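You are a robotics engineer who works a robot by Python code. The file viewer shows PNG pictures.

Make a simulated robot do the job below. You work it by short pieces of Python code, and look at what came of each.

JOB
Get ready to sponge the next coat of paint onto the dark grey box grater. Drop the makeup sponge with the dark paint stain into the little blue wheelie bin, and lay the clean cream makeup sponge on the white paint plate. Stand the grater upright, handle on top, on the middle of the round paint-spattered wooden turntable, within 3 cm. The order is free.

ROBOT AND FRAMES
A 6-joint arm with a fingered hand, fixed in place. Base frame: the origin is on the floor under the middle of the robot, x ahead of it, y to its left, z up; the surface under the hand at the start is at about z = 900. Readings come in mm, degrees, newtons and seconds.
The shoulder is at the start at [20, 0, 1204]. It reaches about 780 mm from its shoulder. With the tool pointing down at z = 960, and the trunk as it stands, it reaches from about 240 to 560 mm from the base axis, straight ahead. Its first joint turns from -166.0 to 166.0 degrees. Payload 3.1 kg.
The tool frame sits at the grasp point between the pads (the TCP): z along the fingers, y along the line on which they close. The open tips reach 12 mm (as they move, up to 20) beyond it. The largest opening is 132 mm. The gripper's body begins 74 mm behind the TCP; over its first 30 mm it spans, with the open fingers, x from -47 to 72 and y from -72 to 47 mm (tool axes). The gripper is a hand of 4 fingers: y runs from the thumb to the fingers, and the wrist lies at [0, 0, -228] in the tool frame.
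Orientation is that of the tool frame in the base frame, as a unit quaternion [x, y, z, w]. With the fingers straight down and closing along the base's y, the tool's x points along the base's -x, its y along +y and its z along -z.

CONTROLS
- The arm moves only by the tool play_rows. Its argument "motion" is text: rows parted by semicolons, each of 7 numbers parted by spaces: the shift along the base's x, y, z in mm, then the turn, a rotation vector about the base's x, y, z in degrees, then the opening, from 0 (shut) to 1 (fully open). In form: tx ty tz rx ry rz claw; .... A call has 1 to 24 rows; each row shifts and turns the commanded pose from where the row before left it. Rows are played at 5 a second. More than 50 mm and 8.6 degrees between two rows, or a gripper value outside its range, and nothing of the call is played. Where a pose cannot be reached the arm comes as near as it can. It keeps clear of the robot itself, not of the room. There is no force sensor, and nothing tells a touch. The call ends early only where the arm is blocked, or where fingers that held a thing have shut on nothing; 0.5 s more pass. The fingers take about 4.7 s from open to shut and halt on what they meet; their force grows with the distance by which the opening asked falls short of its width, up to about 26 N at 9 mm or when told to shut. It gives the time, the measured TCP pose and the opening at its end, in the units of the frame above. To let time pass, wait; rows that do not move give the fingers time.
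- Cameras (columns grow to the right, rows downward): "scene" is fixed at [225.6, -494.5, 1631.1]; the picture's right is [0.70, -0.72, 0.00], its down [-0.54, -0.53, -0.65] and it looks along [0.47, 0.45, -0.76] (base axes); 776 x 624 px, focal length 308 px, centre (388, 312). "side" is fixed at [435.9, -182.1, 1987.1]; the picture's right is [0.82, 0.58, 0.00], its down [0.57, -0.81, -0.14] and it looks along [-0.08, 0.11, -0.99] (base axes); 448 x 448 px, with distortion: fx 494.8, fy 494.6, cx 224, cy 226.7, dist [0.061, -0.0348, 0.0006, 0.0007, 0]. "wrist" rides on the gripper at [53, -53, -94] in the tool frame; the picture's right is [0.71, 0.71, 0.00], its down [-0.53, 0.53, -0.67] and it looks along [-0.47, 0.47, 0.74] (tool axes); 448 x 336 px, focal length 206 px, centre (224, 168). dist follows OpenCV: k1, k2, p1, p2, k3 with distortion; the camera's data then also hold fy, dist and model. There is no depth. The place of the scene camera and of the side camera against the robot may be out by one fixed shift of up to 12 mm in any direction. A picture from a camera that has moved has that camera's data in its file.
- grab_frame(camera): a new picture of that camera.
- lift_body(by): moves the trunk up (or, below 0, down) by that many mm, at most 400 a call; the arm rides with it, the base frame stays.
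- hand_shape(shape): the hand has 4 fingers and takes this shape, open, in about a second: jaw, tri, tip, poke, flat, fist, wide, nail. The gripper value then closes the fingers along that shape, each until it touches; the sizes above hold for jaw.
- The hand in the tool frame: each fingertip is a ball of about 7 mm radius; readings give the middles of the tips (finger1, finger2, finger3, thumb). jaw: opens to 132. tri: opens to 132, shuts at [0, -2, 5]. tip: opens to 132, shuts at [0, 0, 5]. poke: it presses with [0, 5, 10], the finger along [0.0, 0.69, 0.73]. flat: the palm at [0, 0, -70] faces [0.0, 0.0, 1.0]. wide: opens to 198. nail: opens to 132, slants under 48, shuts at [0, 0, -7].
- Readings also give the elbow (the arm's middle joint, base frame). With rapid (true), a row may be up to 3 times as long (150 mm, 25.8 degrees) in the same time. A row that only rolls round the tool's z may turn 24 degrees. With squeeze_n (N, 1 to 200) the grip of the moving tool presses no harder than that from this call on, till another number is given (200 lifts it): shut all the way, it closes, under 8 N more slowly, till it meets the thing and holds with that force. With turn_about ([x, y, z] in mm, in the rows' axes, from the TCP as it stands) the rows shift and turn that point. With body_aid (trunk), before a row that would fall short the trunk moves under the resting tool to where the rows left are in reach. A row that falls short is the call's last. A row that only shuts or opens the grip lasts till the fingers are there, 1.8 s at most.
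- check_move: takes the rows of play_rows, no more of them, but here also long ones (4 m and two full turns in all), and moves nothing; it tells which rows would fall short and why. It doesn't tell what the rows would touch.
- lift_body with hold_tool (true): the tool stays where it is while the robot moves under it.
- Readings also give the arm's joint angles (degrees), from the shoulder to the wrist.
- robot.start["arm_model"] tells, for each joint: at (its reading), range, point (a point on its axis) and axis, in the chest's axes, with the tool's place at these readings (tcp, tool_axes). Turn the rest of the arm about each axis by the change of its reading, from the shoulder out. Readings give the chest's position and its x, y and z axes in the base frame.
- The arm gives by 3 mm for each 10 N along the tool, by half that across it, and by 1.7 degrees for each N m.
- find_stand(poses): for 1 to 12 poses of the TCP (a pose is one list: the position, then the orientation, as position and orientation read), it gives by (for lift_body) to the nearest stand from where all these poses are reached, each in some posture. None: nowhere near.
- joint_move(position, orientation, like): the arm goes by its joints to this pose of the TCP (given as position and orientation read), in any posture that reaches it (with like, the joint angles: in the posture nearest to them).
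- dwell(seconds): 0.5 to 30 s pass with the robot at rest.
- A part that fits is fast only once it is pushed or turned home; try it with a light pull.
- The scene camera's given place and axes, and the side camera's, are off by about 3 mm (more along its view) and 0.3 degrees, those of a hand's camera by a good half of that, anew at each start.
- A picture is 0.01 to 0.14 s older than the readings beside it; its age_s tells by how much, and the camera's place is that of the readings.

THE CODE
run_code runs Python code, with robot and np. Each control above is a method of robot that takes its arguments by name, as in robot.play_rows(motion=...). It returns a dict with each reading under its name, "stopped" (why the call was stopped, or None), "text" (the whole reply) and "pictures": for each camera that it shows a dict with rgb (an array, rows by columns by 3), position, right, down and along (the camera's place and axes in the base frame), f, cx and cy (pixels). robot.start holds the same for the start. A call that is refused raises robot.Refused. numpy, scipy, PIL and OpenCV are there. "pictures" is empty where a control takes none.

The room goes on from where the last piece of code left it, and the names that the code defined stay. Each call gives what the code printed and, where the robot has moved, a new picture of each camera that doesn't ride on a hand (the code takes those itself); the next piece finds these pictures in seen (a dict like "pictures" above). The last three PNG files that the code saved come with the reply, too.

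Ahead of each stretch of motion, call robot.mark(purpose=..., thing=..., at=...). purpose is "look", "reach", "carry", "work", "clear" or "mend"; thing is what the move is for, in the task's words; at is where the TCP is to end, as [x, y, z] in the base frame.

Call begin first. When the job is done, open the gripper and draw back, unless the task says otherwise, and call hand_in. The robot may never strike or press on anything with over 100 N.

Request:
begin()

```text
The code runs in /workdir/runs/start0.
time: 0.0
position: [354.2, 63.3, 1242.3]
orientation: [0.0, 1.0, -0.001, 0.0]
opening: 131.9
shape: jaw
fingertips: [[72.0, 0.6, 5.0], [-0.2, 72.1, 4.9], [-72.4, 0.3, 5.3], [0.2, -72.4, 5.3]]
joint angles: [-10.7, 6.9, 0.0, 90.5, 0.0, 82.6, -79.3]
elbow: [85.0, 11.0, 1473.6]
trunk travel left (down, up): [-328.0, 58.0]
chest position: [2.4, 0.7, 1203.1]
chest axes: [[1.0, 0.0, -0.0008], [0.0, 1.0, -0.0009], [0.0008, 0.0009, 1.0]]
at 0 s; pictures: scene, side
```

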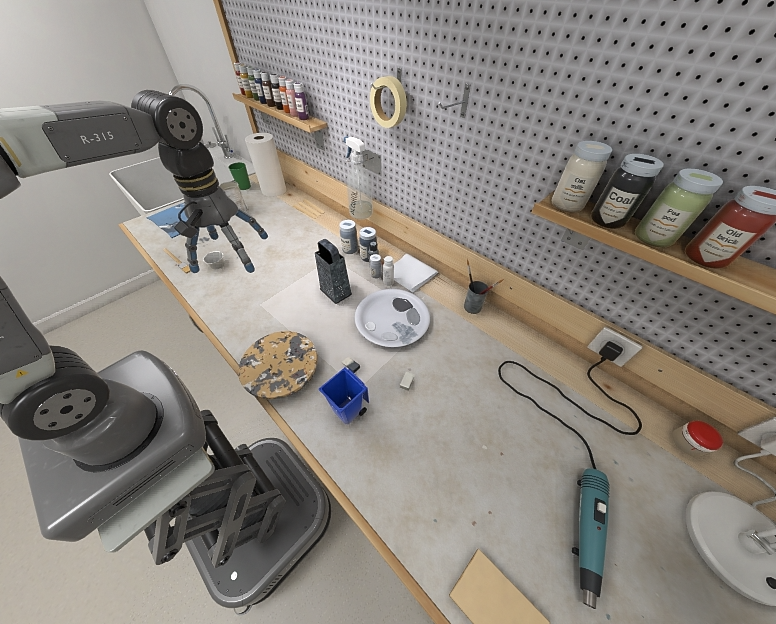

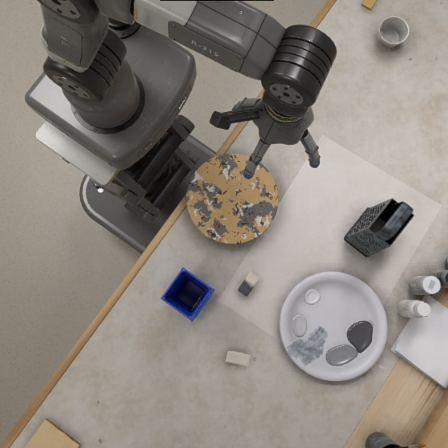

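```python
from PIL import Image
import json
s=robot.start
print({k:v for k,v in s.items() if k not in('pictures','text')})
P=s['pictures']
for k,v in P.items():
    print(k,{a:b for a,b in v.items() if a!='rgb'})
def crop(p,box,sc,name):
    im=Image.fromarray(p['rgb']).crop(box)
    im=im.resize((im.width*sc,im.height*sc),Image.BICUBIC); im.save(name)
crop(P['scene'],(230,220,450,440),5,'a.png')
crop(P['side'],(150,140,448,400),4,'b.png')
w=robot.grab_frame(camera='wrist')
print(w['text'])
W0=w['pictures']['wrist']
print({a:b for a,b in W0.items() if a!='rgb'})
crop(W0,(0,0,448,336),3,'c.png')
```

```text
{'stopped': None, 'time': 0.0, 'position': [354.2, 63.3, 1242.3], 'orientation': [0.0, 1.0, -0.001, 0.0], 'opening': 131.9, 'shape': 'jaw', 'fingertips': [[72.0, 0.6, 5.0], [-0.2, 72.1, 4.9], [-72.4, 0.3, 5.3], [0.2, -72.4, 5.3]], 'joint angles': [-10.7, 6.9, 0.0, 90.5, 0.0, 82.6, -79.3], 'elbow': [85.0, 11.0, 1473.6], 'trunk travel left (down, up)': [-328.0, 58.0], 'chest position': [2.4, 0.7, 1203.1], 'chest axes': [[1.0, 0.0, -0.0008], [0.0, 1.0, -0.0009], [0.0008, 0.0009, 1.0]], 'arm_model': {'at': [-10.71, 6.9, 0.0, 90.47, 0.0, 82.63, -79.28], 'range': [[-164.0, 164.0], [-84.0, 118.0], [0.0, 0.0], [2.0, 147.0], [-164.0, 164.0], [-115.0, 115.0], [-172.0, 172.0]], 'point': [[19.1, -0.9, -150.4], [19.0, -1.0, 0.7], [28.7, 0.7, 82.5], [84.0, 11.0, 269.4], [172.5, 27.8, 291.8], [351.6, 61.7, 268.4], [351.7, 61.7, 198.4]], 'axis': [[0.0008, 0.0009, -1.0], [-0.1858, 0.9826, 0.0007], [0.0, 0.0, 0.0], [-0.1858, 0.9826, 0.0007], [0.9746, 0.1844, -0.1273], [-0.1858, 0.9826, 0.0006], [0.0009, 0.0008, -1.0]], 'slides': [False, False, False, False, False, False, False], 'tcp': [351.8, 61.9, 40.5], 'tool_axes': [[-1.0, 0.0001, -0.0009], [0.0001, 1.0, 0.0008], [0.0009, 0.0008, -1.0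]]}}
scene {'position': array([ 225.6, -494.5, 1631.1]), 'right': array([ 0.6959, -0.7181,  0.    ]), 'down': array([-0.544 , -0.5272, -0.6528]), 'along': array([ 0.4688,  0.4543, -0.7575]), 'f': 307.8, 'cx': 388.0, 'cy': 312.0, 'age_s': 0.101}
wrist {'position': array([ 301. ,   11. , 1335.7]), 'right': array([-7.069e-01,  7.073e-01, -3.000e-04]), 'down': array([0.5265, 0.5265, 0.6675]), 'along': array([ 0.4723,  0.4717, -0.7446]), 'f': 206.5, 'cx': 224.0, 'cy': 168.0, 'age_s': 0.032}
side {'position': array([ 435.9, -182.1, 1987.1]), 'right': array([0.8174, 0.576 , 0.    ]), 'down': array([ 0.5703, -0.8093, -0.1405]), 'along': array([-0.0809,  0.1149, -0.9901]), 'f': 494.8, 'cx': 224.0, 'cy': 226.7, 'fy': 494.6, 'dist': array([ 0.061 , -0.0348,  0.0006,  0.0007,  0.    ]), 'model': 'radial', 'age_s': 0.071}
taken
{'position': array([ 301. ,   11. , 1335.7]), 'right': array([-7.069e-01,  7.073e-01, -3.000e-04]), 'down': array([0.5265, 0.5265, 0.6675]), 'along': array([ 0.4723,  0.4717, -0.7446]), 'f': 206.5, 'cx': 224.0, 'cy': 168.0, 'age_s': 0.032}
at 0 s; pictures: a.png, b.png, c.png
```

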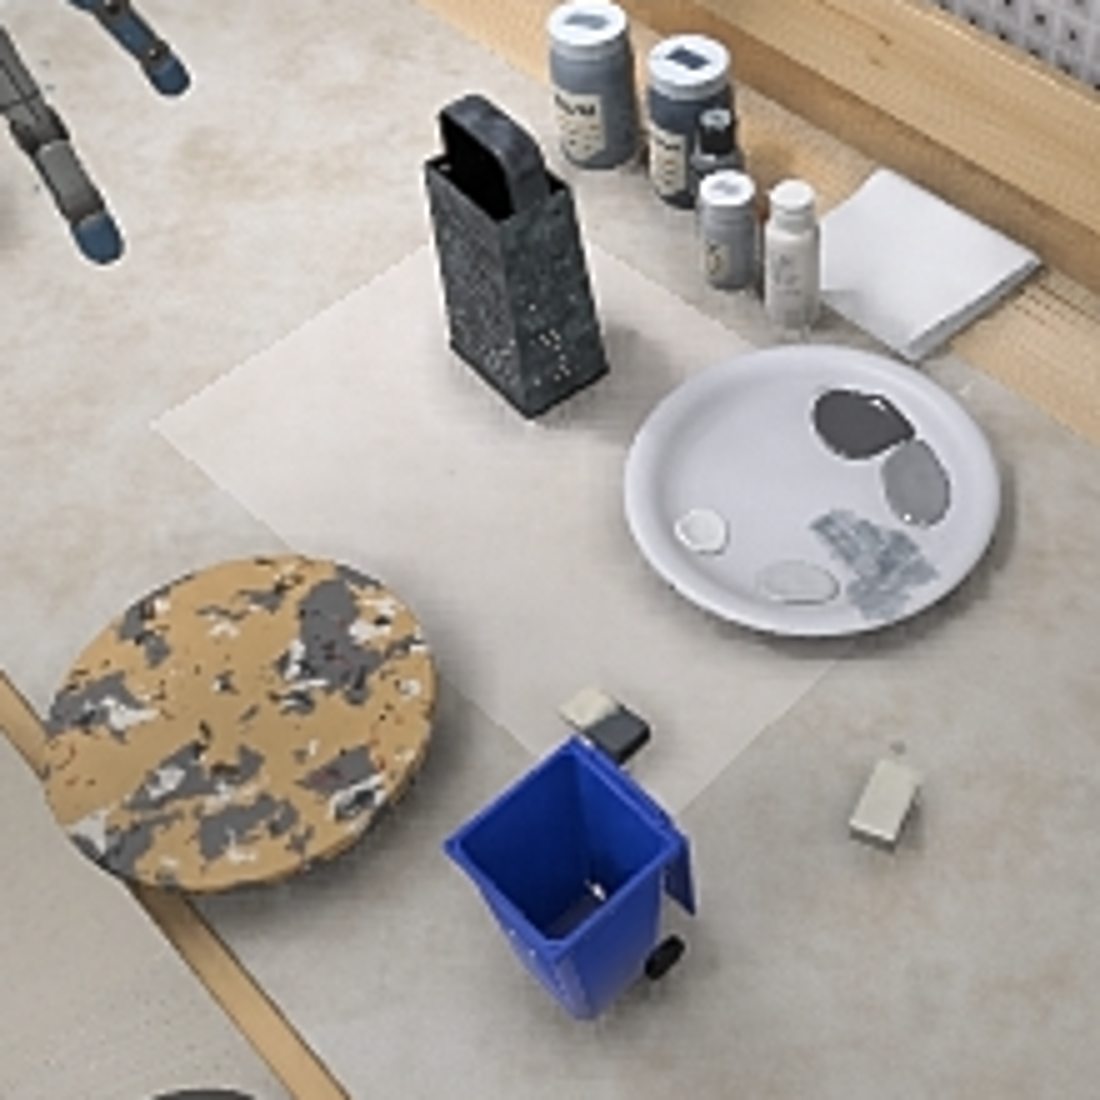

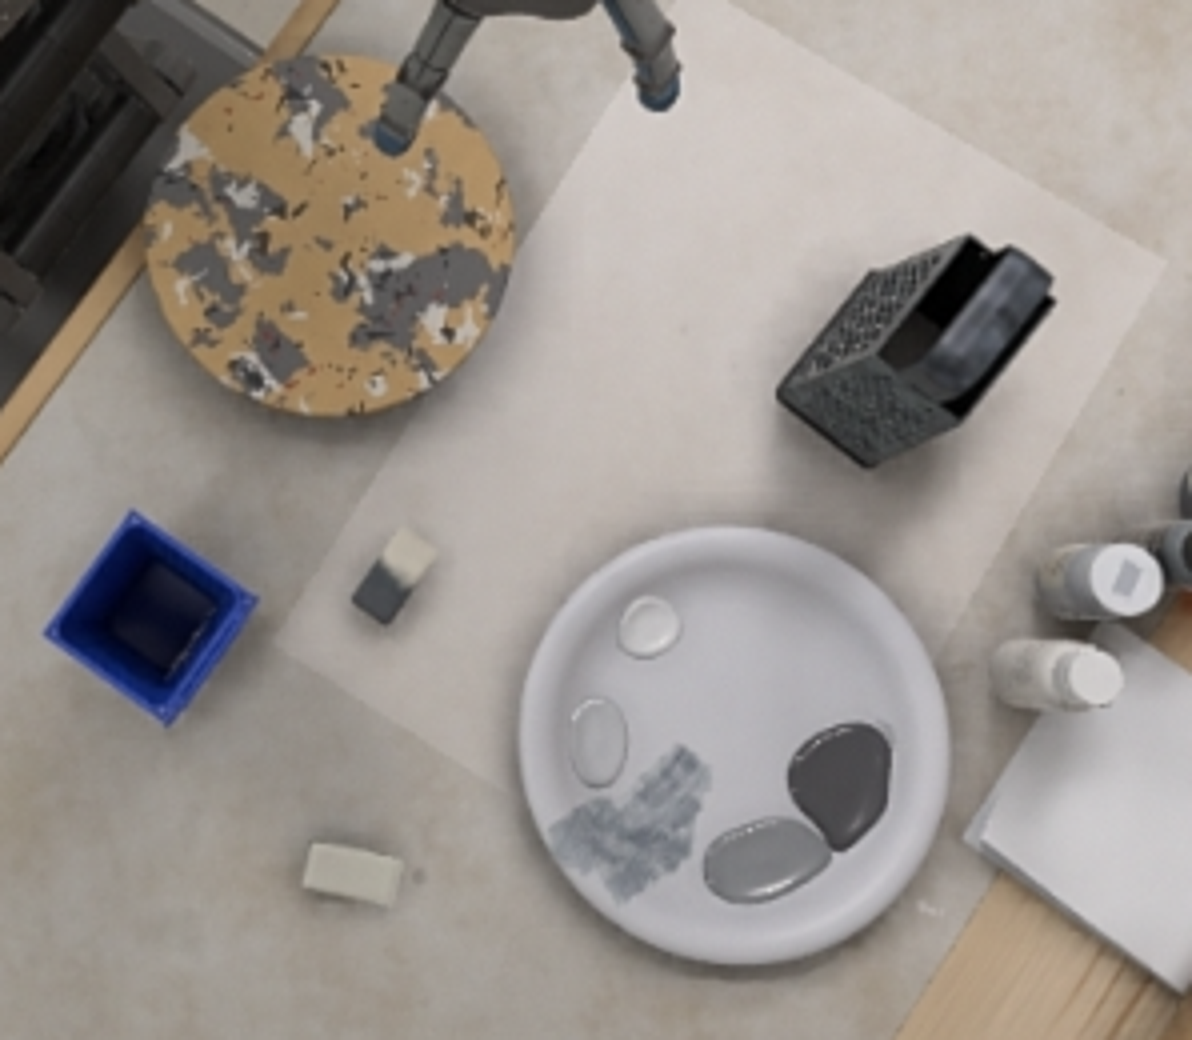

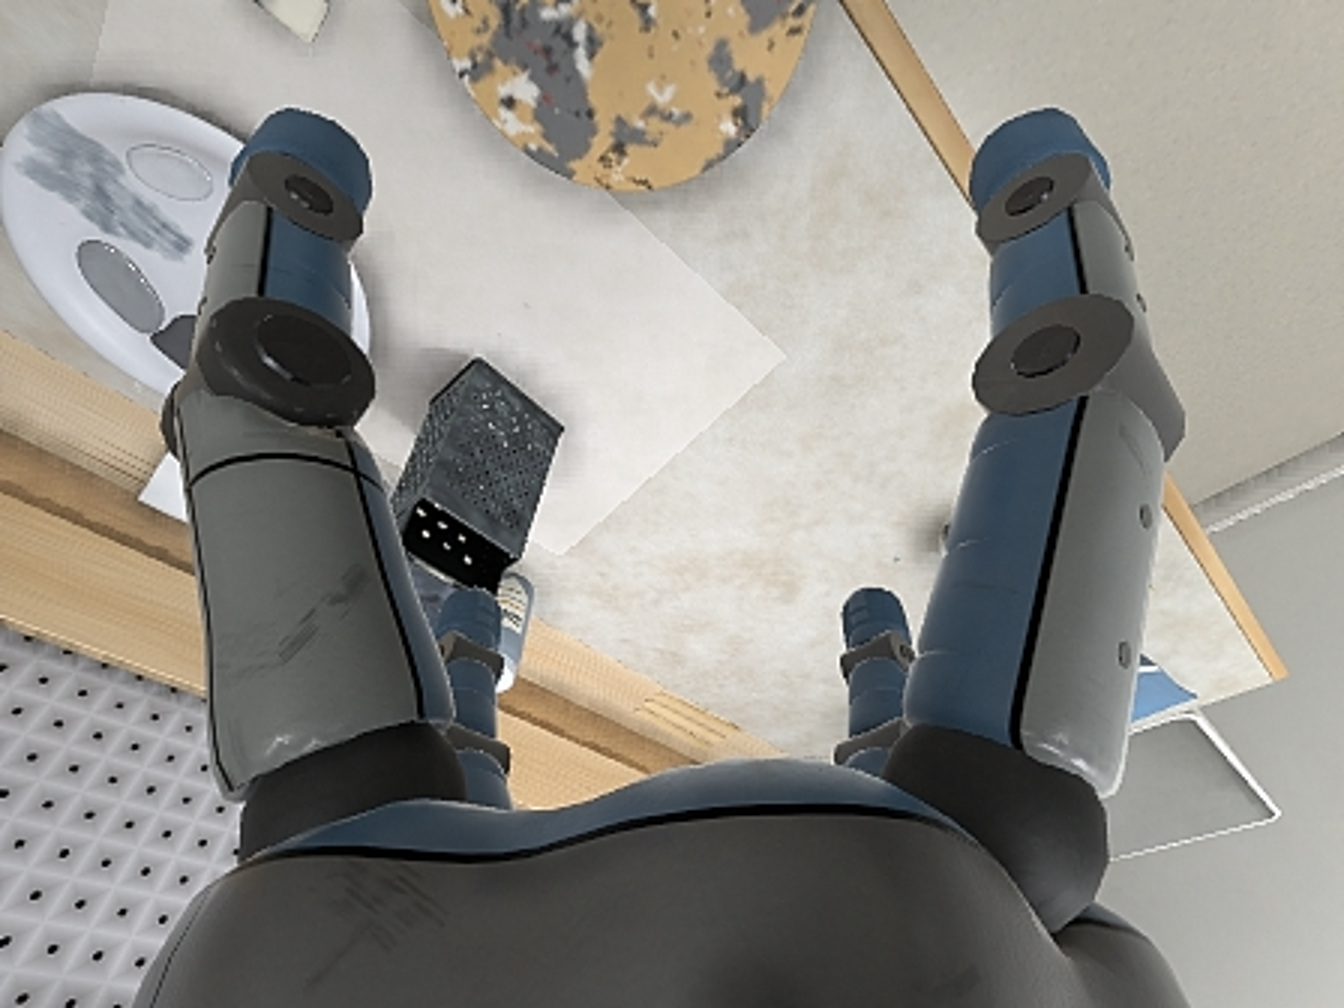

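```python
import cv2
from scipy.spatial.transform import Rotation as R
from PIL import ImageDraw
def ray(p,u,v):
    if 'dist' in p:
        K=np.array([[p['f'],0,p['cx']],[0,p['fy'],p['cy']],[0,0,1]])
        x,y=cv2.undistortPoints(np.array([[[u,v]]],float),K,np.array(p['dist']))[0,0]
    else:
        x,y=(u-p['cx'])/p['f'],(v-p['cy'])/p['f']
    d=np.array(p['along'])+x*np.array(p['right'])+y*np.array(p['down'])
    return np.array(p['position'],float),d/np.linalg.norm(d)
def proj(p,X):
    d=np.array(X,float)-p['position']
    x,y,z=d@p['right'],d@p['down'],d@p['along']
    x,y=x/z,y/z
    if 'dist' in p:
        k1,k2,p1,p2,k3=p['dist']; r2=x*x+y*y; g=1+k1*r2+k2*r2*r2+k3*r2**3
        x,y=x*g+2*p1*x*y+p2*(r2+2*x*x),y*g+p1*(r2+2*y*y)+2*p2*x*y
        return np.array([p['cx']+p['f']*x,p['cy']+p['fy']*y]).T
    return np.array([p['cx']+p['f']*x,p['cy']+p['f']*y]).T
def onz(p,u,v,z):
    o,d=ray(p,u,v); return o+d*(z-o[2])/d[2]
def tri(*obs):
    A=np.zeros((3,3));b=np.zeros(3);rs=[ray(*o) for o in obs]
    for o,d in rs:
        M=np.eye(3)-np.outer(d,d);A+=M;b+=M@o
    X=np.linalg.solve(A,b)
    return X.round(1),[round(float(np.linalg.norm(np.cross(X-o,d))),1) for o,d in rs]
def zoom(p,box,sc,name=None,step=10,pts=None,gamma=1.0):
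    a=p['rgb']
    if gamma!=1: a=(255*(a/255.)**gamma).astype(np.uint8)
    im=Image.fromarray(a).crop(box)
    im=im.resize((im.width*sc,im.height*sc),Image.BICUBIC)
    d=ImageDraw.Draw(im)
    for x in range(-(-box[0]//step)*step,box[2],step):
        X=(x-box[0])*sc; d.line([X,0,X,8],fill=(255,0,0)); d.text((X+2,8),str(x),fill=(255,0,0))
    for y in range(-(-box[1]//step)*step,box[3],step):
        Y=(y-box[1])*sc; d.line([0,Y,8,Y],fill=(255,0,0)); d.text((10,Y-4),str(y),fill=(255,0,0))
    if pts is not None:
        for X in pts:
            u,v=proj(p,X); U=(u-box[0])*sc;V=(v-box[1])*sc
            d.ellipse([U-2,V-2,U+2,V+2],fill=(0,255,0))
    if name: im.save(name)
    return im
SC,SD=P['scene'],P['side']
a=lambda x,y:(SC,230+x/5,220+y/5)
b=lambda x,y:(SD,150+x/4,140+y/4)
c=lambda x,y:(W0,x/3,y/3)
print('paper corner',tri(a(151,427),c(787,355)),tri(a(151,427),(SD,322,135)),tri(c(787,355),(SD,322,135)))
print('paper far corner',tri(b(1167,263),c(565,554)))
print('grater bottom near',tri(a(529,421),b(776,396),c(478,356)),tri(a(529,421),b(776,396)))
print('grater bottom left',tri(a(450,346),b(868,271),c(566,428)))
print('grater bottom right',tri(a(610,371),b(868,468)))
print('grater top near',tri(a(503,222),b(877,353),c(417,497)))
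print('grater top left',tri(a(425,163),b(970,234),c(520,560)))
print('grater top right',tri(a(568,184),b(962,420)))
print('bin',tri(a(443,848),b(133,510)),tri(a(577,733),b(260,600)),tri(a(553,963),b(43,634)),tri(a(685,838),b(168,725)))
print('dot',tri(a(899,747),b(419,877)))
print('white paint',tri(a(702,531),b(650,627)))
print('tt centre spot',tri(a(223,682),b(353,207)))
print('f tips',tri(a(100,243),b(393,137)),tri(a(172,78),b(657,92)))
im1=zoom(SC,(335,345,425,400),12);im2=zoom(SD,(215,262,275,375),8)
im1.save('a.png');im2.save('b.png')
i1=zoom(SC,(305,232,360,310),10,gamma=.6);i2=zoom(SD,(338,190,420,268),10,gamma=.6)
im=Image.new('RGB',(i1.width+i2.width,780));im.paste(i1,(0,0));im.paste(i2,(i1.width,0));im.save('c.png')
```

```text
paper corner (array([401.6, 224.7, 930.2]), [4.4, 4.4]) (array([408.5, 235.9, 920.2]), [0.3, 0.3]) (array([407.6, 249.3, 884.5]), [0.8, 0.8])
paper far corner (array([716.8, 266.2, 884.8]), [0.7, 0.7])
grater bottom near (array([574.6,  71.7, 912.5]), [5.2, 2.7, 6.8]) (array([575.3,  69.3, 921.8]), [0.8, 0.8])
grater bottom left (array([578.7, 158.8, 914.1]), [6.2, 2.1, 6.7])
grater bottom right (array([636.7,  63.8, 924.6]), [0.0, 0.0])
grater top near (array([ 584.6,   78.4, 1063.1]), [6.4, 1.2, 7.1])
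grater top left (array([ 589.2,  154.5, 1059.8]), [6.3, 1.2, 6.3])
grater top right (array([ 631.1,   72.8, 1074.1]), [0.3, 0.3])
bin (array([ 339.2, -181.2, 1033. ]), [0.3, 0.3]) (array([ 414. , -181. , 1035.8]), [0.3, 0.3]) (array([ 338.9, -253.4, 1034.4]), [0.3, 0.3]) (array([ 412.1, -253.2, 1037.8]), [0.6, 0.6])
dot (array([ 561.4, -249.3,  923.5]), [0.6, 0.6])
white paint (array([587.9, -73.1, 925.7]), [0.7, 0.7])
tt centre spot (array([332.5,  17.1, 953.1]), [0.4, 0.4])
f tips (array([ 359.1,   -9.3, 1251.3]), [0.3, 0.3]) (array([ 432.1,   62.6, 1251.5]), [0.4, 0.4])
at 0 s; pictures: a.png, b.png, c.png
```

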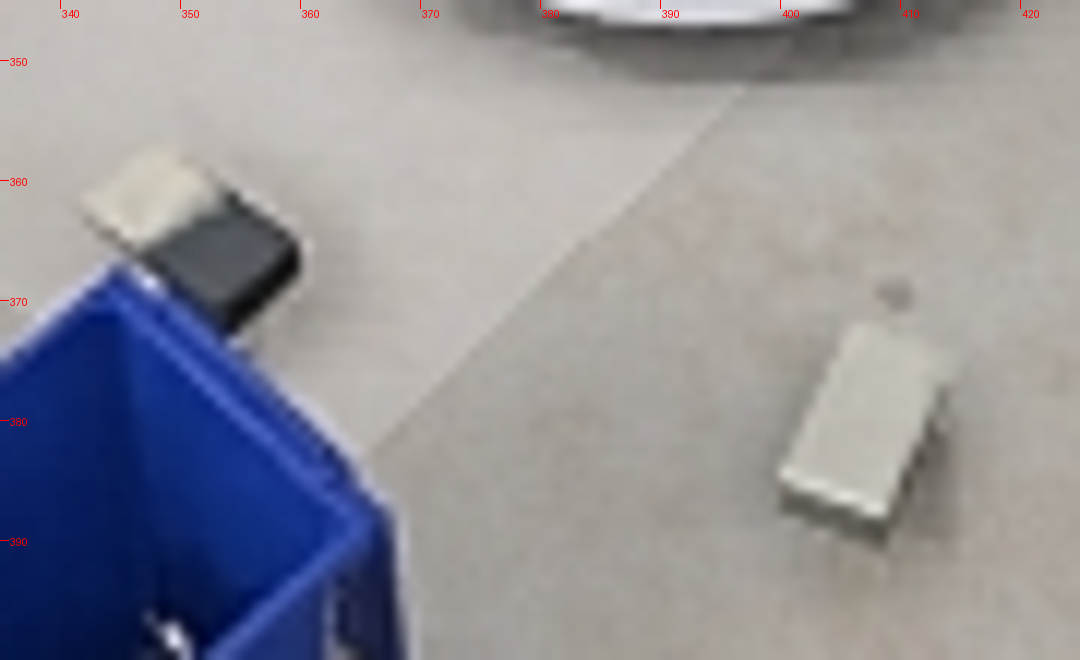

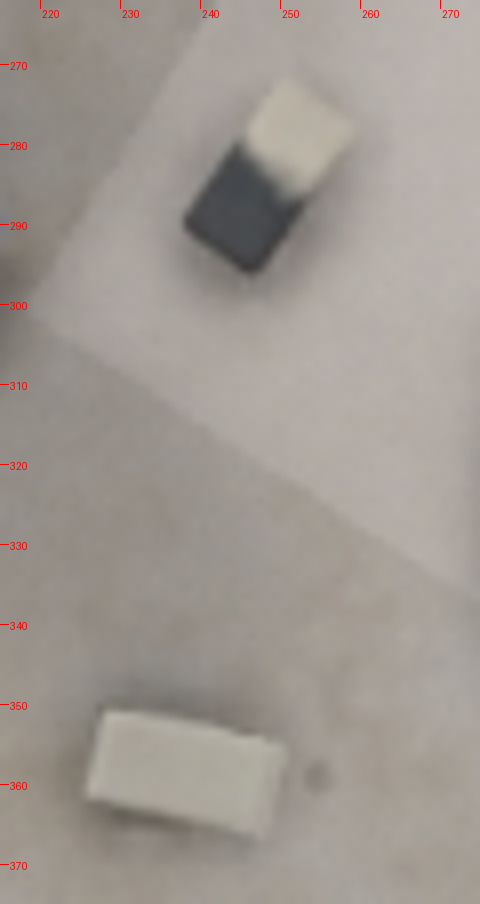

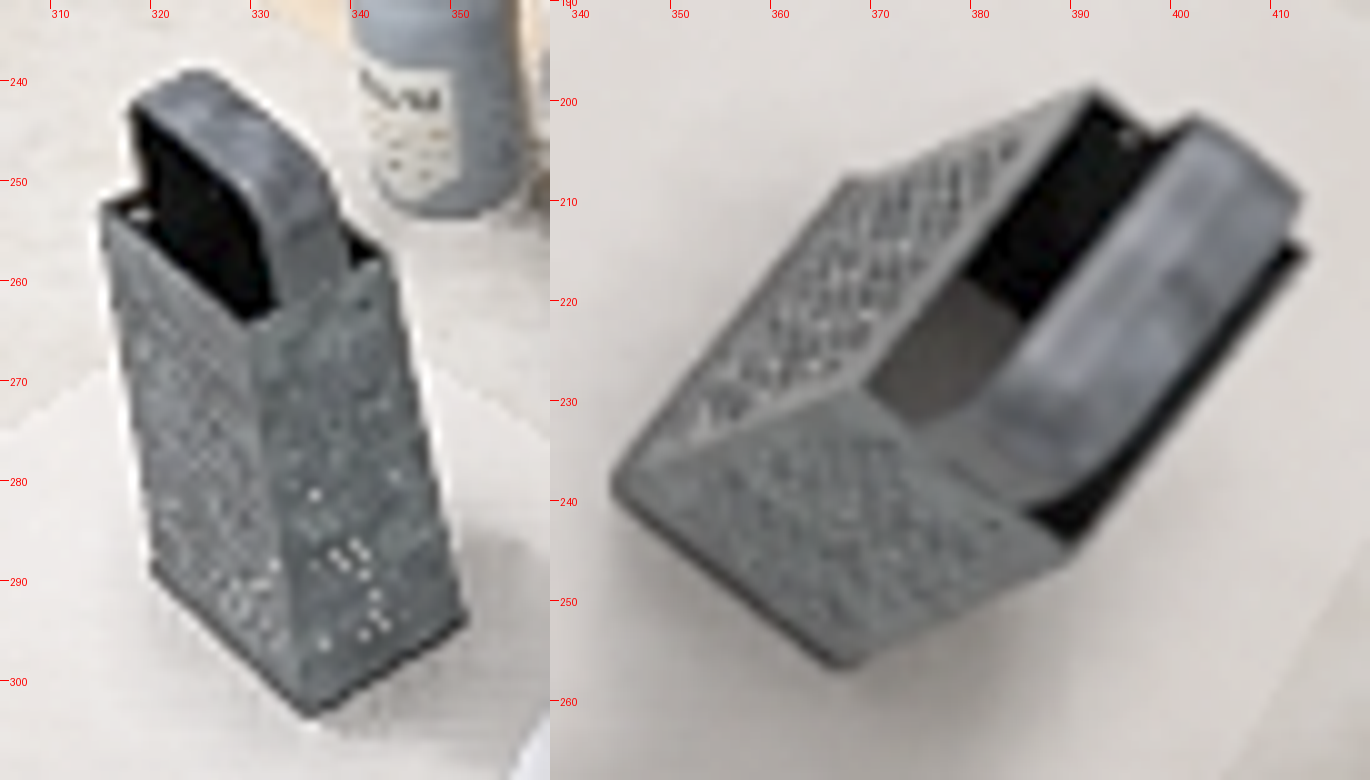

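```python
def tips(r):
    M=R.from_quat(r['orientation']).as_matrix()
    return np.array(r['position'])+np.array(r['fingertips'])@M.T
T0=tips(s);print(T0)
zoom(SC,(175,205,280,285),12,'a.png',pts=T0,gamma=.8)
zoom(SD,(205,90,330,190),10,'b.png',pts=T0,gamma=.8)
zoom(W0,(0,0,448,336),3,'c.png',pts=T0,step=20)
for t in T0: print(proj(SC,t),proj(SD,t))
```

```text
[[ 282.2          63.88999881 1237.29881   ]
 [ 354.4         135.39005581 1237.25580994]
 [ 426.6          63.58939941 1236.9994106 ]
 [ 354.           -9.11045519 1237.14481046]]
[195.61435526 275.76716844] [234.19379339 111.81183074]
[214.88705505 242.77062135] [297.61825633 101.39965179]
[263.75219688 242.32477456] [310.12971409 163.23802517]
[250.23550862 275.55417831] [245.0570135  174.35321601]
at 0 s; pictures: a.png, b.png, c.png
```

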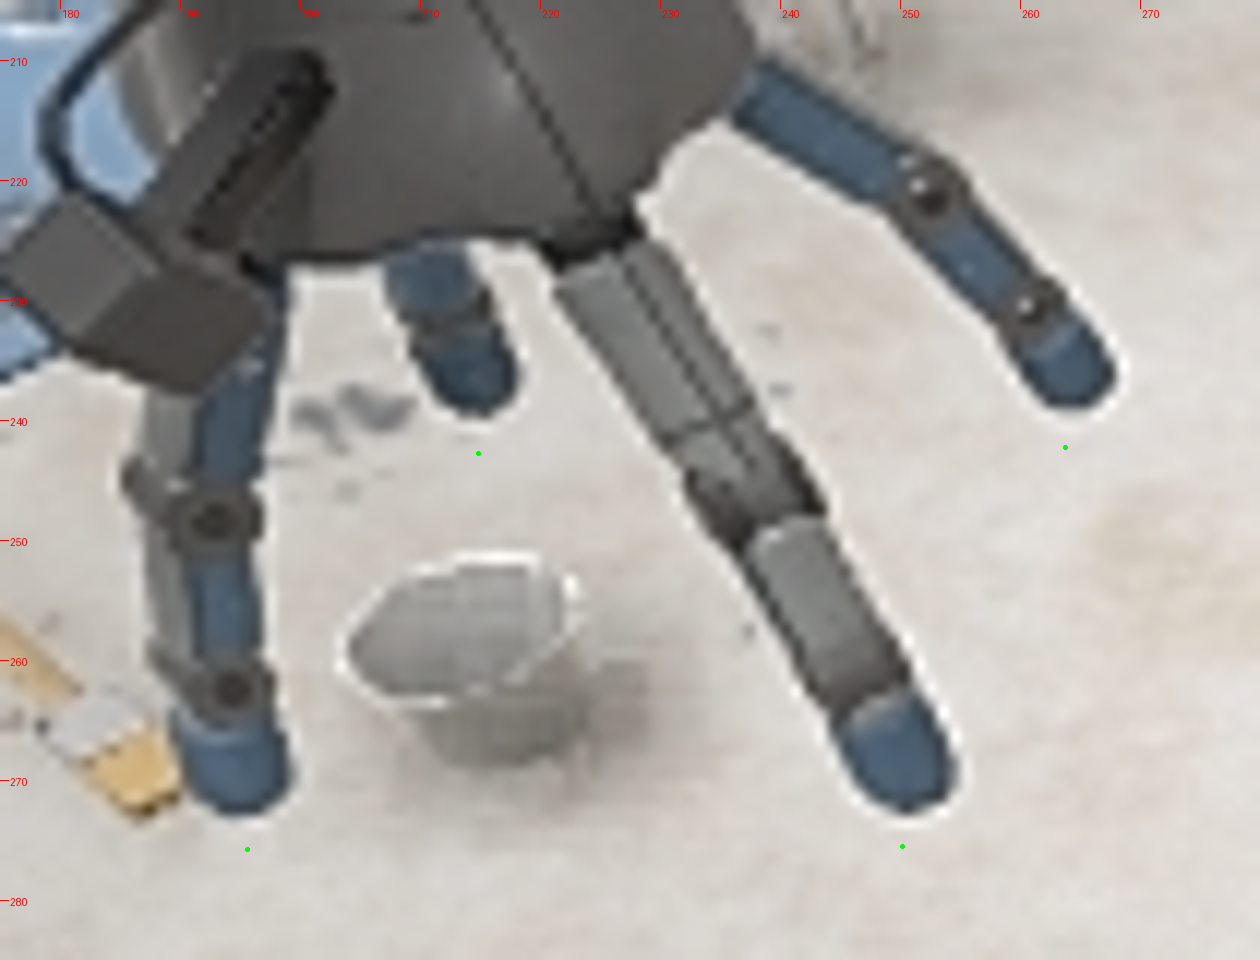

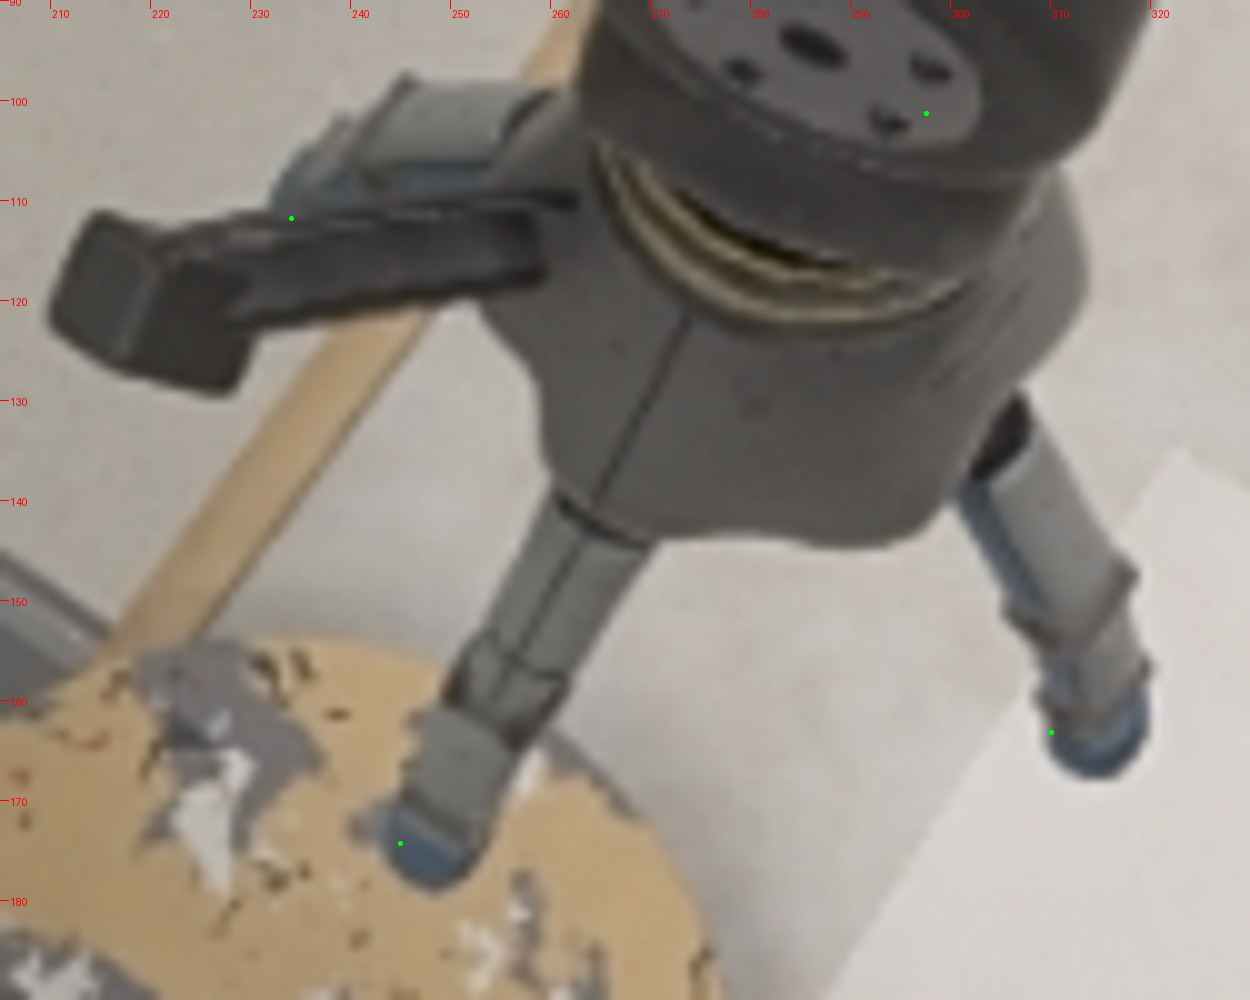

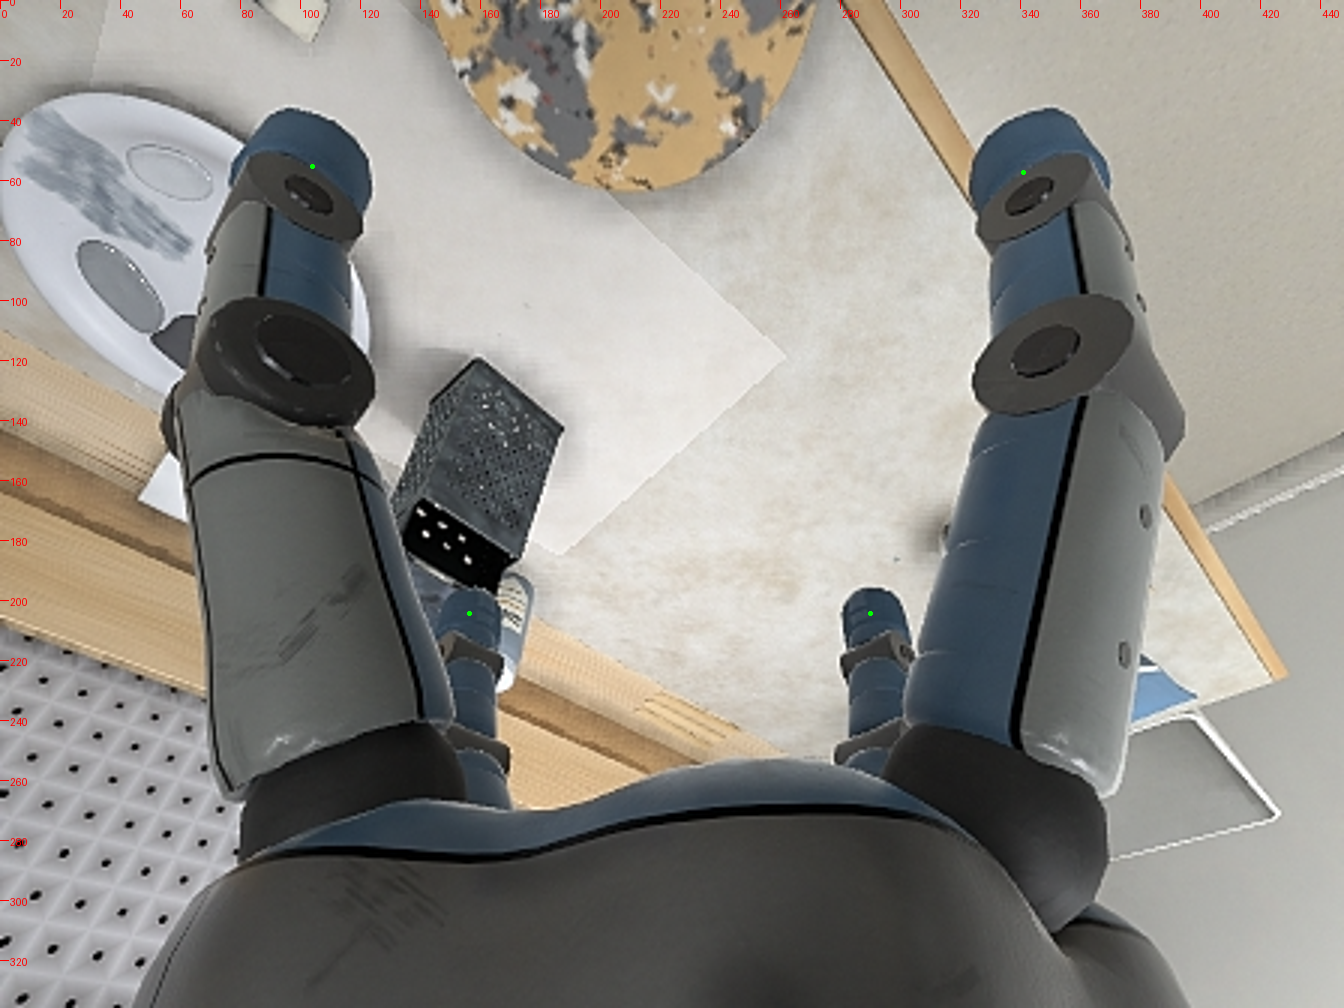

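```python
from scipy.optimize import least_squares
def corr(p,dx,dr,local=False):
    q=dict(p)
    if local:
        B=np.array([p['right'],p['down'],p['along']]).T; dx=B@dx; dr=B@dr
    M=R.from_rotvec(np.radians(dr)).as_matrix()
    q['position']=np.array(p['position'])+dx
    for k in('right','down','along'): q[k]=M@np.array(p[k])
    return q
WR={'w0':W0}
known=[('sc',T0[0],194.7,269.2),('sc',T0[1],214.3,236.6),('sc',T0[2],264.3,236.0),('sc',T0[3],250.4,269.0),('sd',T0[3],248.5,174.3),('sd',T0[2],314.4,163.0)]
A=lambda x,y:('sc',230+x/5,220+y/5)
B=lambda x,y:('sd',150+x/4,140+y/4)
C=lambda x,y:('w0',x/3,y/3)
feat={ # name:(obs, on table)
'pc1':([A(151,427),('sd',322.8,135),C(787,355)],1),
'pc2':([B(1167,263),C(565,554)],1),
'dot':([('sc',409.5,369.5),('sd',254.6,359.0)],1),
'gb1':([('sc',335.8,304.1),('sd',343.8,238.8),C(478,356)],1),
'gb2':([('sc',319.8,289.2),('sd',367.3,207.3),C(566,428)],1),
'gb3':([('sc',352,294.2),('sd',367,257.3)],1),
'gt1':([('sc',329.6,264.4),('sd',369,228.6),C(417,497)],0),
'gt2':([('sc',314.8,252.4),('sd',392.3,198.4),C(520,560)],0),
'gt3':([('sc',343.8,257.2),('sd',390.2,245.5)],0),
'b1':([A(443,848),B(133,510)],0),'b2':([A(577,733),B(260,600)],0),'b3':([A(553,963),B(43,634)],0),'b4':([A(685,838),B(168,725)],0),
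'wp':([A(702,531),B(650,627)],0),
'lg':([A(797,582),B(598,742),C(170,172)],0),
'mg':([A(915,483),B(767,860),C(121,286)],0),
'dg':([A(860,423),B(840,783)],0),
'tt':([A(223,682),B(353,207)],0),
'cs1':([('sc',399.8,384.3),('sd',227.9,350.5)],0),
'cs2':([('sc',408.6,388.0),('sd',225.6,361.6)],0),
'cs3':([('sc',406,371.8),('sd',251,355.0)],0),
'cs4':([('sc',414.8,375.3),('sd',248.5,366.4)],0),
'ds1':([('sc',341.6,361.7),('sd',250.6,271.3)],0),
'ds2':([('sc',348.8,356.8),('sd',259.7,277.8)],0),
'ds3':([('sc',360,365.3),('sd',246.8,296.6)],0),
}
def cams(x):
    sh=x[0:3]
    d={'sc':corr(SC,sh+x[3:6],x[6:9]),'sd':corr(SD,sh+x[9:12],x[12:15])}
    for k,v in WR.items(): d[k]=corr(v,x[15:18],x[18:21],True)
    return d
def bundle():
    names=list(feat)
    c0=cams(np.zeros(22))
    X0=np.concatenate([tri(*[(c0[o[0]],o[1],o[2]) for o in feat[n][0]])[0] for n in names])
    sig=np.array([7]*3+[2.5]*3+[.25]*3+[2.5]*3+[.25]*3+[1.3]*3+[.17]*3)
    def res(x):
        cs=cams(x); r=[x[:21]/sig]
        for k,X,u,v in known: r.append((proj(cs[k],X)-[u,v])/.6)
        for i,n in enumerate(names):
            X=x[22+3*i:25+3*i]
            for k,u,v in feat[n][0]: r.append((proj(cs[k],X)-[u,v])/(.6 if k[0]=='s' else 1.0))
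            if feat[n][1]: r.append([(X[2]-x[21])/1.0])
        return np.concatenate(r)
    o=least_squares(res,np.concatenate([np.zeros(21),[910],X0]),loss='soft_l1')
    print('cam',o.x[:21].round(2),'table',o.x[21].round(1),'rms',np.sqrt((o.fun**2).mean()).round(2),'max',abs(o.fun).max().round(1))
    return o.x[:22],{n:o.x[22+3*i:25+3*i] for i,n in enumerate(names)}
cx,F=bundle();CS=cams(cx)
for n in F: print(n,F[n].round(1))
def circ(obs,x0):
    def res(x): return [np.linalg.norm(onz(CS[k],u,v,x[2])[:2]-x[:2])-x[3] for k,u,v in obs]
    o=least_squares(res,x0);return o.x.round(1),o.fun.round(1)
print('turntable',circ([B(145,235),B(516,235),B(335,53),B(335,417),B(200,365),B(462,365),A(43,780),A(270,555),A(140,600),A(380,590),C(630,191),C(500,137),C(770,115)],[330,10,940,95]))
print('plate',circ([B(519,745),B(950,745),B(735,526),B(740,965),A(624,490),A(1001,490),A(810,345),A(815,636)],[660,-100,930,115]))
for z in (1095,1105,1115):
    print(z,onz(CS['sd'],402.3,201.2,z).round(),onz(CS['sd'],413.2,209.3,z).round(),onz(CS['sc'],317.8,242.3,z).round(),onz(CS['sc'],325,238.8,z).round())
```

```text
cam [-4.470e+00 -1.320e+00 -1.117e+01 -5.000e-02 -2.500e-01 -1.000e-02
 -5.000e-02  7.000e-02  5.000e-02 -4.400e-01  8.000e-02 -7.800e-01
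  8.000e-02  2.000e-02  5.000e-02 -1.200e-01  1.000e-02  2.000e-02
 -1.000e-02 -5.000e-02  4.000e-02] table 907.0 rms 0.3 max 1.6
pc1 [403.7 237.3 906.8]
pc2 [702.3 252.5 906.8]
dot [ 556.7 -249.3  907.1]
gb1 [570.4  69.9 907. ]
gb2 [574.5 157.6 907.1]
gb3 [632.9  65.2 907.1]
gt1 [ 577.8   75.6 1060.9]
gt2 [ 582.5  150.2 1058.1]
gt3 [ 626.8   72.7 1058.6]
b1 [ 334.  -181.4 1018.3]
b2 [ 409.1 -181.2 1021.2]
b3 [ 333.7 -253.9 1019.6]
b4 [ 407.3 -253.7 1023.1]
wp [583.6 -72.7 910.4]
lg [ 595.  -138.   910.4]
mg [ 698.8 -137.8  910.4]
dg [708.2 -83.  913.3]
tt [327.   17.6 937.9]
cs1 [ 499.8 -266.1  926.5]
cs2 [ 509.  -287.2  923. ]
cs3 [ 545.7 -247.1  906.8]
cs4 [ 555.  -269.3  904.2]
ds1 [ 446.  -104.7  911.5]
ds2 [ 470.2 -104.8  908.3]
ds3 [ 469.3 -153.5  922.2]
turntable (array([ 3.252e+02, -2.000e-01,  9.336e+02,  9.920e+01]), array([ 0.2, -0. ,  0.4, -0.2,  0.3,  0.3, -0.9,  0.8,  0. , -3.6, -0.1,
        2.6,  0.2]))
plate (array([649.8, -97.9, 922. , 111.4]), array([-0. , -0.1,  0.3,  0. , -0.4, -0.1,  0.2,  0.2]))
1095 [ 594.  143. 1095.] [ 617.  141. 1095.] [ 592.  137. 1095.] [ 616.  136. 1095.]
1105 [ 592.  139. 1105.] [ 615.  137. 1105.] [ 585.  125. 1105.] [ 609.  124. 1105.]
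1115 [ 590.  135. 1115.] [ 613.  134. 1115.] [ 578.  113. 1115.] [ 601.  112. 1115.]
at 0 s; pictures: none, as the robot has not moved
```

```python
from scipy.spatial.transform import Slerp
R0=R.from_quat([0,1,0,0])
def ori(yaw,tilt=0,az=0):
    # fingers lean by tilt toward azimuth az
    ax=np.array([np.sin(np.radians(az)),-np.cos(np.radians(az)),0])
    return R.from_rotvec(ax*np.radians(tilt))*R.from_euler('z',yaw,degrees=True)*R0
last=s
def bez(Pn,t):
    Q=[np.array(p,float) for p in Pn]
    while len(Q)>1: Q=[(1-t)*Q[i]+t*Q[i+1] for i in range(len(Q)-1)]
    return Q[0]
def plan(ctrl,Rend,g0,g1,n,p0=None,Rs=None,rspan=(0,1),gspan=(0,1)):
    p0=np.array(last['position'] if p0 is None else p0,float)
    Rs=R.from_quat(last['orientation']) if Rs is None else Rs
    ts=np.linspace(0,1,400);cur=np.array([bez([p0]+list(ctrl),t) for t in ts])
    L=np.r_[0,np.cumsum(np.linalg.norm(np.diff(cur,axis=0),axis=1))]+ts*1e-6
    sl=Slerp([0,1],R.concatenate([Rs,Rend]))
    m=(np.arange(n)+.5)/n; v=np.minimum(1,np.minimum(m,1-m)/.25); u=np.r_[0,np.cumsum(v)]/v.sum()
    out=[]
    for i,x in enumerate(u):
        p=np.array([np.interp(x*L[-1],L,cur[:,k]) for k in range(3)])
        f=np.clip((x-rspan[0])/(rspan[1]-rspan[0]),0,1);h=np.clip((i/n-gspan[0])/(gspan[1]-gspan[0]),0,1)
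        out.append((p,sl(f),g0+(g1-g0)*h))
    return out
def rows(path):
    o=[];mt=mr=0
    for (p,r,_),(q,t,g) in zip(path,path[1:]):
        d=q-p;w=np.degrees((t*r.inv()).as_rotvec());mt=max(mt,np.linalg.norm(d));mr=max(mr,np.linalg.norm(w))
        o.append(' '.join('%.2f'%x for x in [*d,*w])+' %.3f'%g)
    print('rows',len(o),'max step',round(mt,1),round(mr,1))
    return '; '.join(o)
def show(r):
    print({k:r[k] for k in('stopped','time','position','orientation','opening','fingertips','joint angles','chest position') if k in r})
def play(path,**k):
    global last
    last=robot.play_rows(motion=path if isinstance(path,str) else rows(path),**k);show(last);return last
def wrist(): return robot.grab_frame(camera='wrist')['pictures']['wrist']
def handpts(g):
    r=7+66*g;o=[]
    for dx,dy,rr,zz in[(1,0,96,-9),(-1,0,96,-9),(0,1,r,11),(0,-1,r,11)]:
        for t in np.linspace(0,1,8):
            q=35+(rr-35)*t;o.append([dx*q,dy*q,-70+(zz+70)*t,12-5*t])
    for z in(-95,-130,-170,-228):o.append([0,0,z,50])
    for an in range(0,360,30):o.append([37*np.cos(np.radians(an)),37*np.sin(np.radians(an)),-82,11])
    o.append([58,-58,-102,24])
    return np.array(o)
OB={'bin':([332,-256,907],[414,-179,1023]),'grater':([570,65,907],[637,158,1099]),'tt':([226,-99,907],[424,99,937])}
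def clear(path,gmin=.18):
    res={}
    for k,(lo,hi) in OB.items():
        m=1e9
        for p,r,g in path:
            H=handpts(max(g,gmin));X=p+r.apply(H[:,:3])
            m=min(m,(np.linalg.norm(X-np.clip(X,lo,hi),axis=1)-H[:,3]).min())
        res[k]=round(float(m),1)
    return res
def chk(p,r):
    pa=[(np.array(last['position']),R.from_quat(last['orientation']),1),(np.array([430,-100,1100.]),ori(-90),1),(np.array(p,float),r,1)]
    print(p,robot.check_move(motion=rows(pa))['text'])
chk([457.5,-141,927],ori(-90))
chk([362,-226,1035],ori(-135))
for t in(4,6,8): chk([515,-272.5,927],ori(-158.2,t,-5))
for t in(16,18,20,22): chk([630,-80,935],ori(-97,t,-7))
for t in(12,14,16): chk([602,111,1083],ori(-183.5,t,-3.5))
chk([323,0,1111],ori(-183.5,15,-3.5))
p1=plan([[440,-110,1200],[457.5,-141,1130],[457.5,-141,1000]],ori(-90),1,.36,18,rspan=(0,.85))
print(clear(p1),robot.check_move(motion=rows(p1))['text'])
print(clear([(np.array([457.5,-141,925]),ori(-90),.36)]))
```

```text
rows 2 max step 229.5 90.0
[457.5, -141, 927] every row is in reach
fingertips at the last pose, as now bent (base frame): [[456.0, -69.0, 923.0], [528.0, -141.0, 923.0], [456.0, -213.0, 923.0], [383.0, -141.0, 923.0]]
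rows 2 max step 229.5 90.0
[362, -226, 1035] every row is in reach
fingertips at the last pose, as now bent (base frame): [[412.0, -175.0, 1031.0], [412.0, -277.0, 1031.0], [310.0, -277.0, 1031.0], [309.0, -175.0, 1031.0]]
rows 2 max step 258.7 90.0
[515, -272.5, 927] would fall short: row 2 (row 2: the arm is stretched; short by 3.0 mm and 1.0 degrees; the last pose is in reach with the trunk moved by -50.0 mm; with body_aid the robot looks for a place from which the rows are in reach)
fingertips at the last pose, as now bent (base frame): [[581.0, -246.0, 927.0], [541.0, -340.0, 925.0], [447.0, -300.0, 918.0], [487.0, -205.0, 920.0]]
rows 2 max step 258.7 90.0
[515, -272.5, 927] every row is in reach
fingertips at the last pose, as now bent (base frame): [[581.0, -246.0, 929.0], [541.0, -340.0, 926.0], [448.0, -300.0, 916.0], [487.0, -205.0, 919.0]]
rows 2 max step 258.7 90.0
[515, -272.5, 927] every row is in reach
fingertips at the last pose, as now bent (base frame): [[581.0, -246.0, 932.0], [541.0, -340.0, 927.0], [448.0, -300.0, 914.0], [488.0, -205.0, 918.0]]
rows 2 max step 260.0 90.0
[630, -80, 935] would fall short: row 2 (row 2: the arm is stretched; short by 8.0 mm and 0.0 degrees; the last pose is in reach with the trunk moved by -50.0 mm; with body_aid the robot looks for a place from which the rows are in reach)
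fingertips at the last pose, as now bent (base frame): [[639.0, -9.0, 931.0], [699.0, -89.0, 951.0], [621.0, -152.0, 931.0], [560.0, -72.0, 911.0]]
rows 2 max step 260.0 90.0
[630, -80, 935] every row is in reach
fingertips at the last pose, as now bent (base frame): [[639.0, -9.0, 931.0], [698.0, -89.0, 953.0], [621.0, -152.0, 931.0], [561.0, -72.0, 908.0]]
rows 2 max step 260.0 90.0
[630, -80, 935] every row is in reach
fingertips at the last pose, as now bent (base frame): [[639.0, -9.0, 931.0], [697.0, -89.0, 956.0], [622.0, -152.0, 931.0], [562.0, -72.0, 906.0]]
rows 2 max step 260.0 90.0
[630, -80, 935] every row is in reach
fingertips at the last pose, as now bent (base frame): [[639.0, -9.0, 931.0], [697.0, -89.0, 958.0], [622.0, -152.0, 931.0], [563.0, -72.0, 904.0]]
rows 2 max step 272.8 94.1
[602, 111, 1083] would fall short: row 2 (row 2: the arm is stretched; short by 8.0 mm and 2.0 degrees; the last pose is in reach with the trunk moved by 50.0 mm; with body_aid the robot looks for a place from which the rows are in reach)
fingertips at the last pose, as now bent (base frame): [[672.0, 106.0, 1094.0], [597.0, 39.0, 1079.0], [531.0, 115.0, 1064.0], [606.0, 183.0, 1079.0]]
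rows 2 max step 272.8 94.3
[602, 111, 1083] every row is in reach
fingertips at the last pose, as now bent (base frame): [[672.0, 106.0, 1096.0], [597.0, 39.0, 1079.0], [532.0, 115.0, 1061.0], [606.0, 183.0, 1079.0]]
rows 2 max step 272.8 94.5
[602, 111, 1083] every row is in reach
fingertips at the last pose, as now bent (base frame): [[671.0, 106.0, 1099.0], [598.0, 39.0, 1079.0], [533.0, 115.0, 1059.0], [607.0, 183.0, 1079.0]]
rows 2 max step 229.5 94.4
[323, 0, 1111] every row is in reach
fingertips at the last pose, as now bent (base frame): [[392.0, -5.0, 1126.0], [319.0, -72.0, 1107.0], [254.0, 4.0, 1088.0], [327.0, 72.0, 1107.0]]
rows 18 max step 27.5 7.8
{'bin': 30.2, 'grater': 149.8, 'tt': 59.9} every row is in reach
fingertips at the last pose, as now bent (base frame): [[456.0, -69.0, 996.0], [528.0, -141.0, 996.0], [456.0, -213.0, 996.0], [383.0, -141.0, 996.0]]
{'bin': 7.8, 'grater': 150.3, 'tt': 26.3}
at 0 s; pictures: scene, side
```

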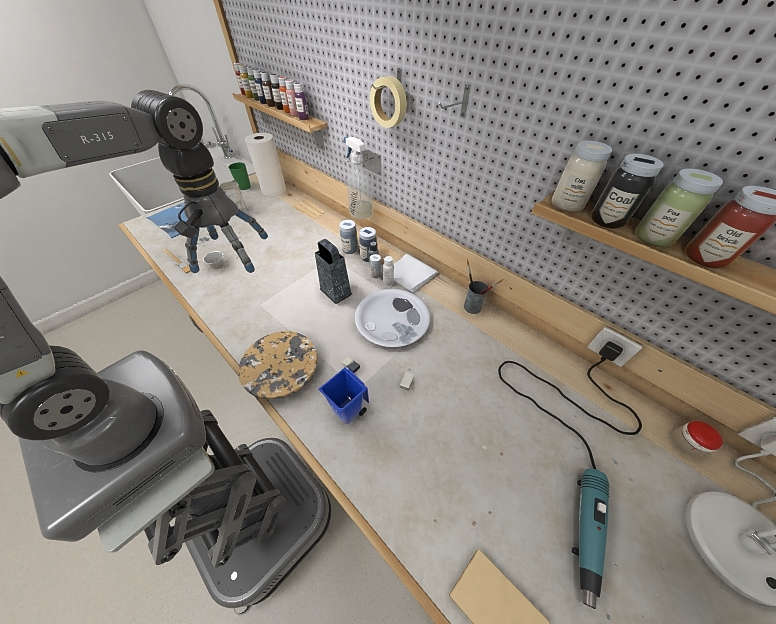

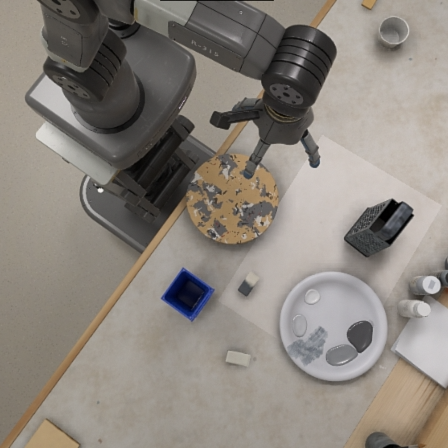

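```python
robot.mark(purpose='reach',thing='makeup sponge with the dark paint stain',at=[457.5,-141,927])
last=robot.hand_shape(shape='tip');show(last)
p1=plan([[440,-110,1200],[461,-139,1130],[460,-139,995]],ori(-90,3,215),1,.35,18,rspan=(0,.85))
play(p1)
W1=wrist()
zoom(W1,(0,0,448,336),3,'a.png',pts=[F[k] for k in('ds1','ds2','ds3','cs1','cs2','cs3','cs4','dot','b2','wp','lg')]+list(tips(last)),step=20)
print(tips(last))
```

```text
{'stopped': None, 'time': 0.9, 'position': [354.3, 63.4, 1242.1], 'orientation': [0.0, 1.0, -0.001, -0.001], 'opening': 132.0, 'fingertips': [[94.3, 0.1, -8.5], [-0.2, 72.1, 4.9], [-94.1, 1.3, -8.2], [0.2, -72.4, 5.3]], 'joint angles': [-10.7, 7.0, 0.0, 90.4, 0.0, 82.7, -79.2], 'chest position': [2.4, 0.8, 1203.1]}
rows 18 max step 27.9 7.8
{'stopped': None, 'time': 5.5, 'position': [457.9, -139.9, 995.4], 'orientation': [0.707, 0.707, -0.026, -0.002], 'opening': 46.7, 'fingertips': [[92.1, -0.2, -5.0], [-0.3, 29.8, 5.0], [-96.1, 0.0, -9.0], [-0.2, -30.2, 4.9]], 'joint angles': [16.4, 48.6, 0.0, 78.2, -3.1, 54.8, -14.6], 'chest position': [1.5, 0.4, 1202.8]}
[[ 457.83617413  -47.68327932  997.27679337]
 [ 487.47896195 -140.38946118  989.2375786 ]
 [ 458.32074816 -235.63935872 1007.64778194]
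 [ 427.52987471 -140.24582168  991.70867272]]
at 6 s; pictures: scene, side, a.png
```

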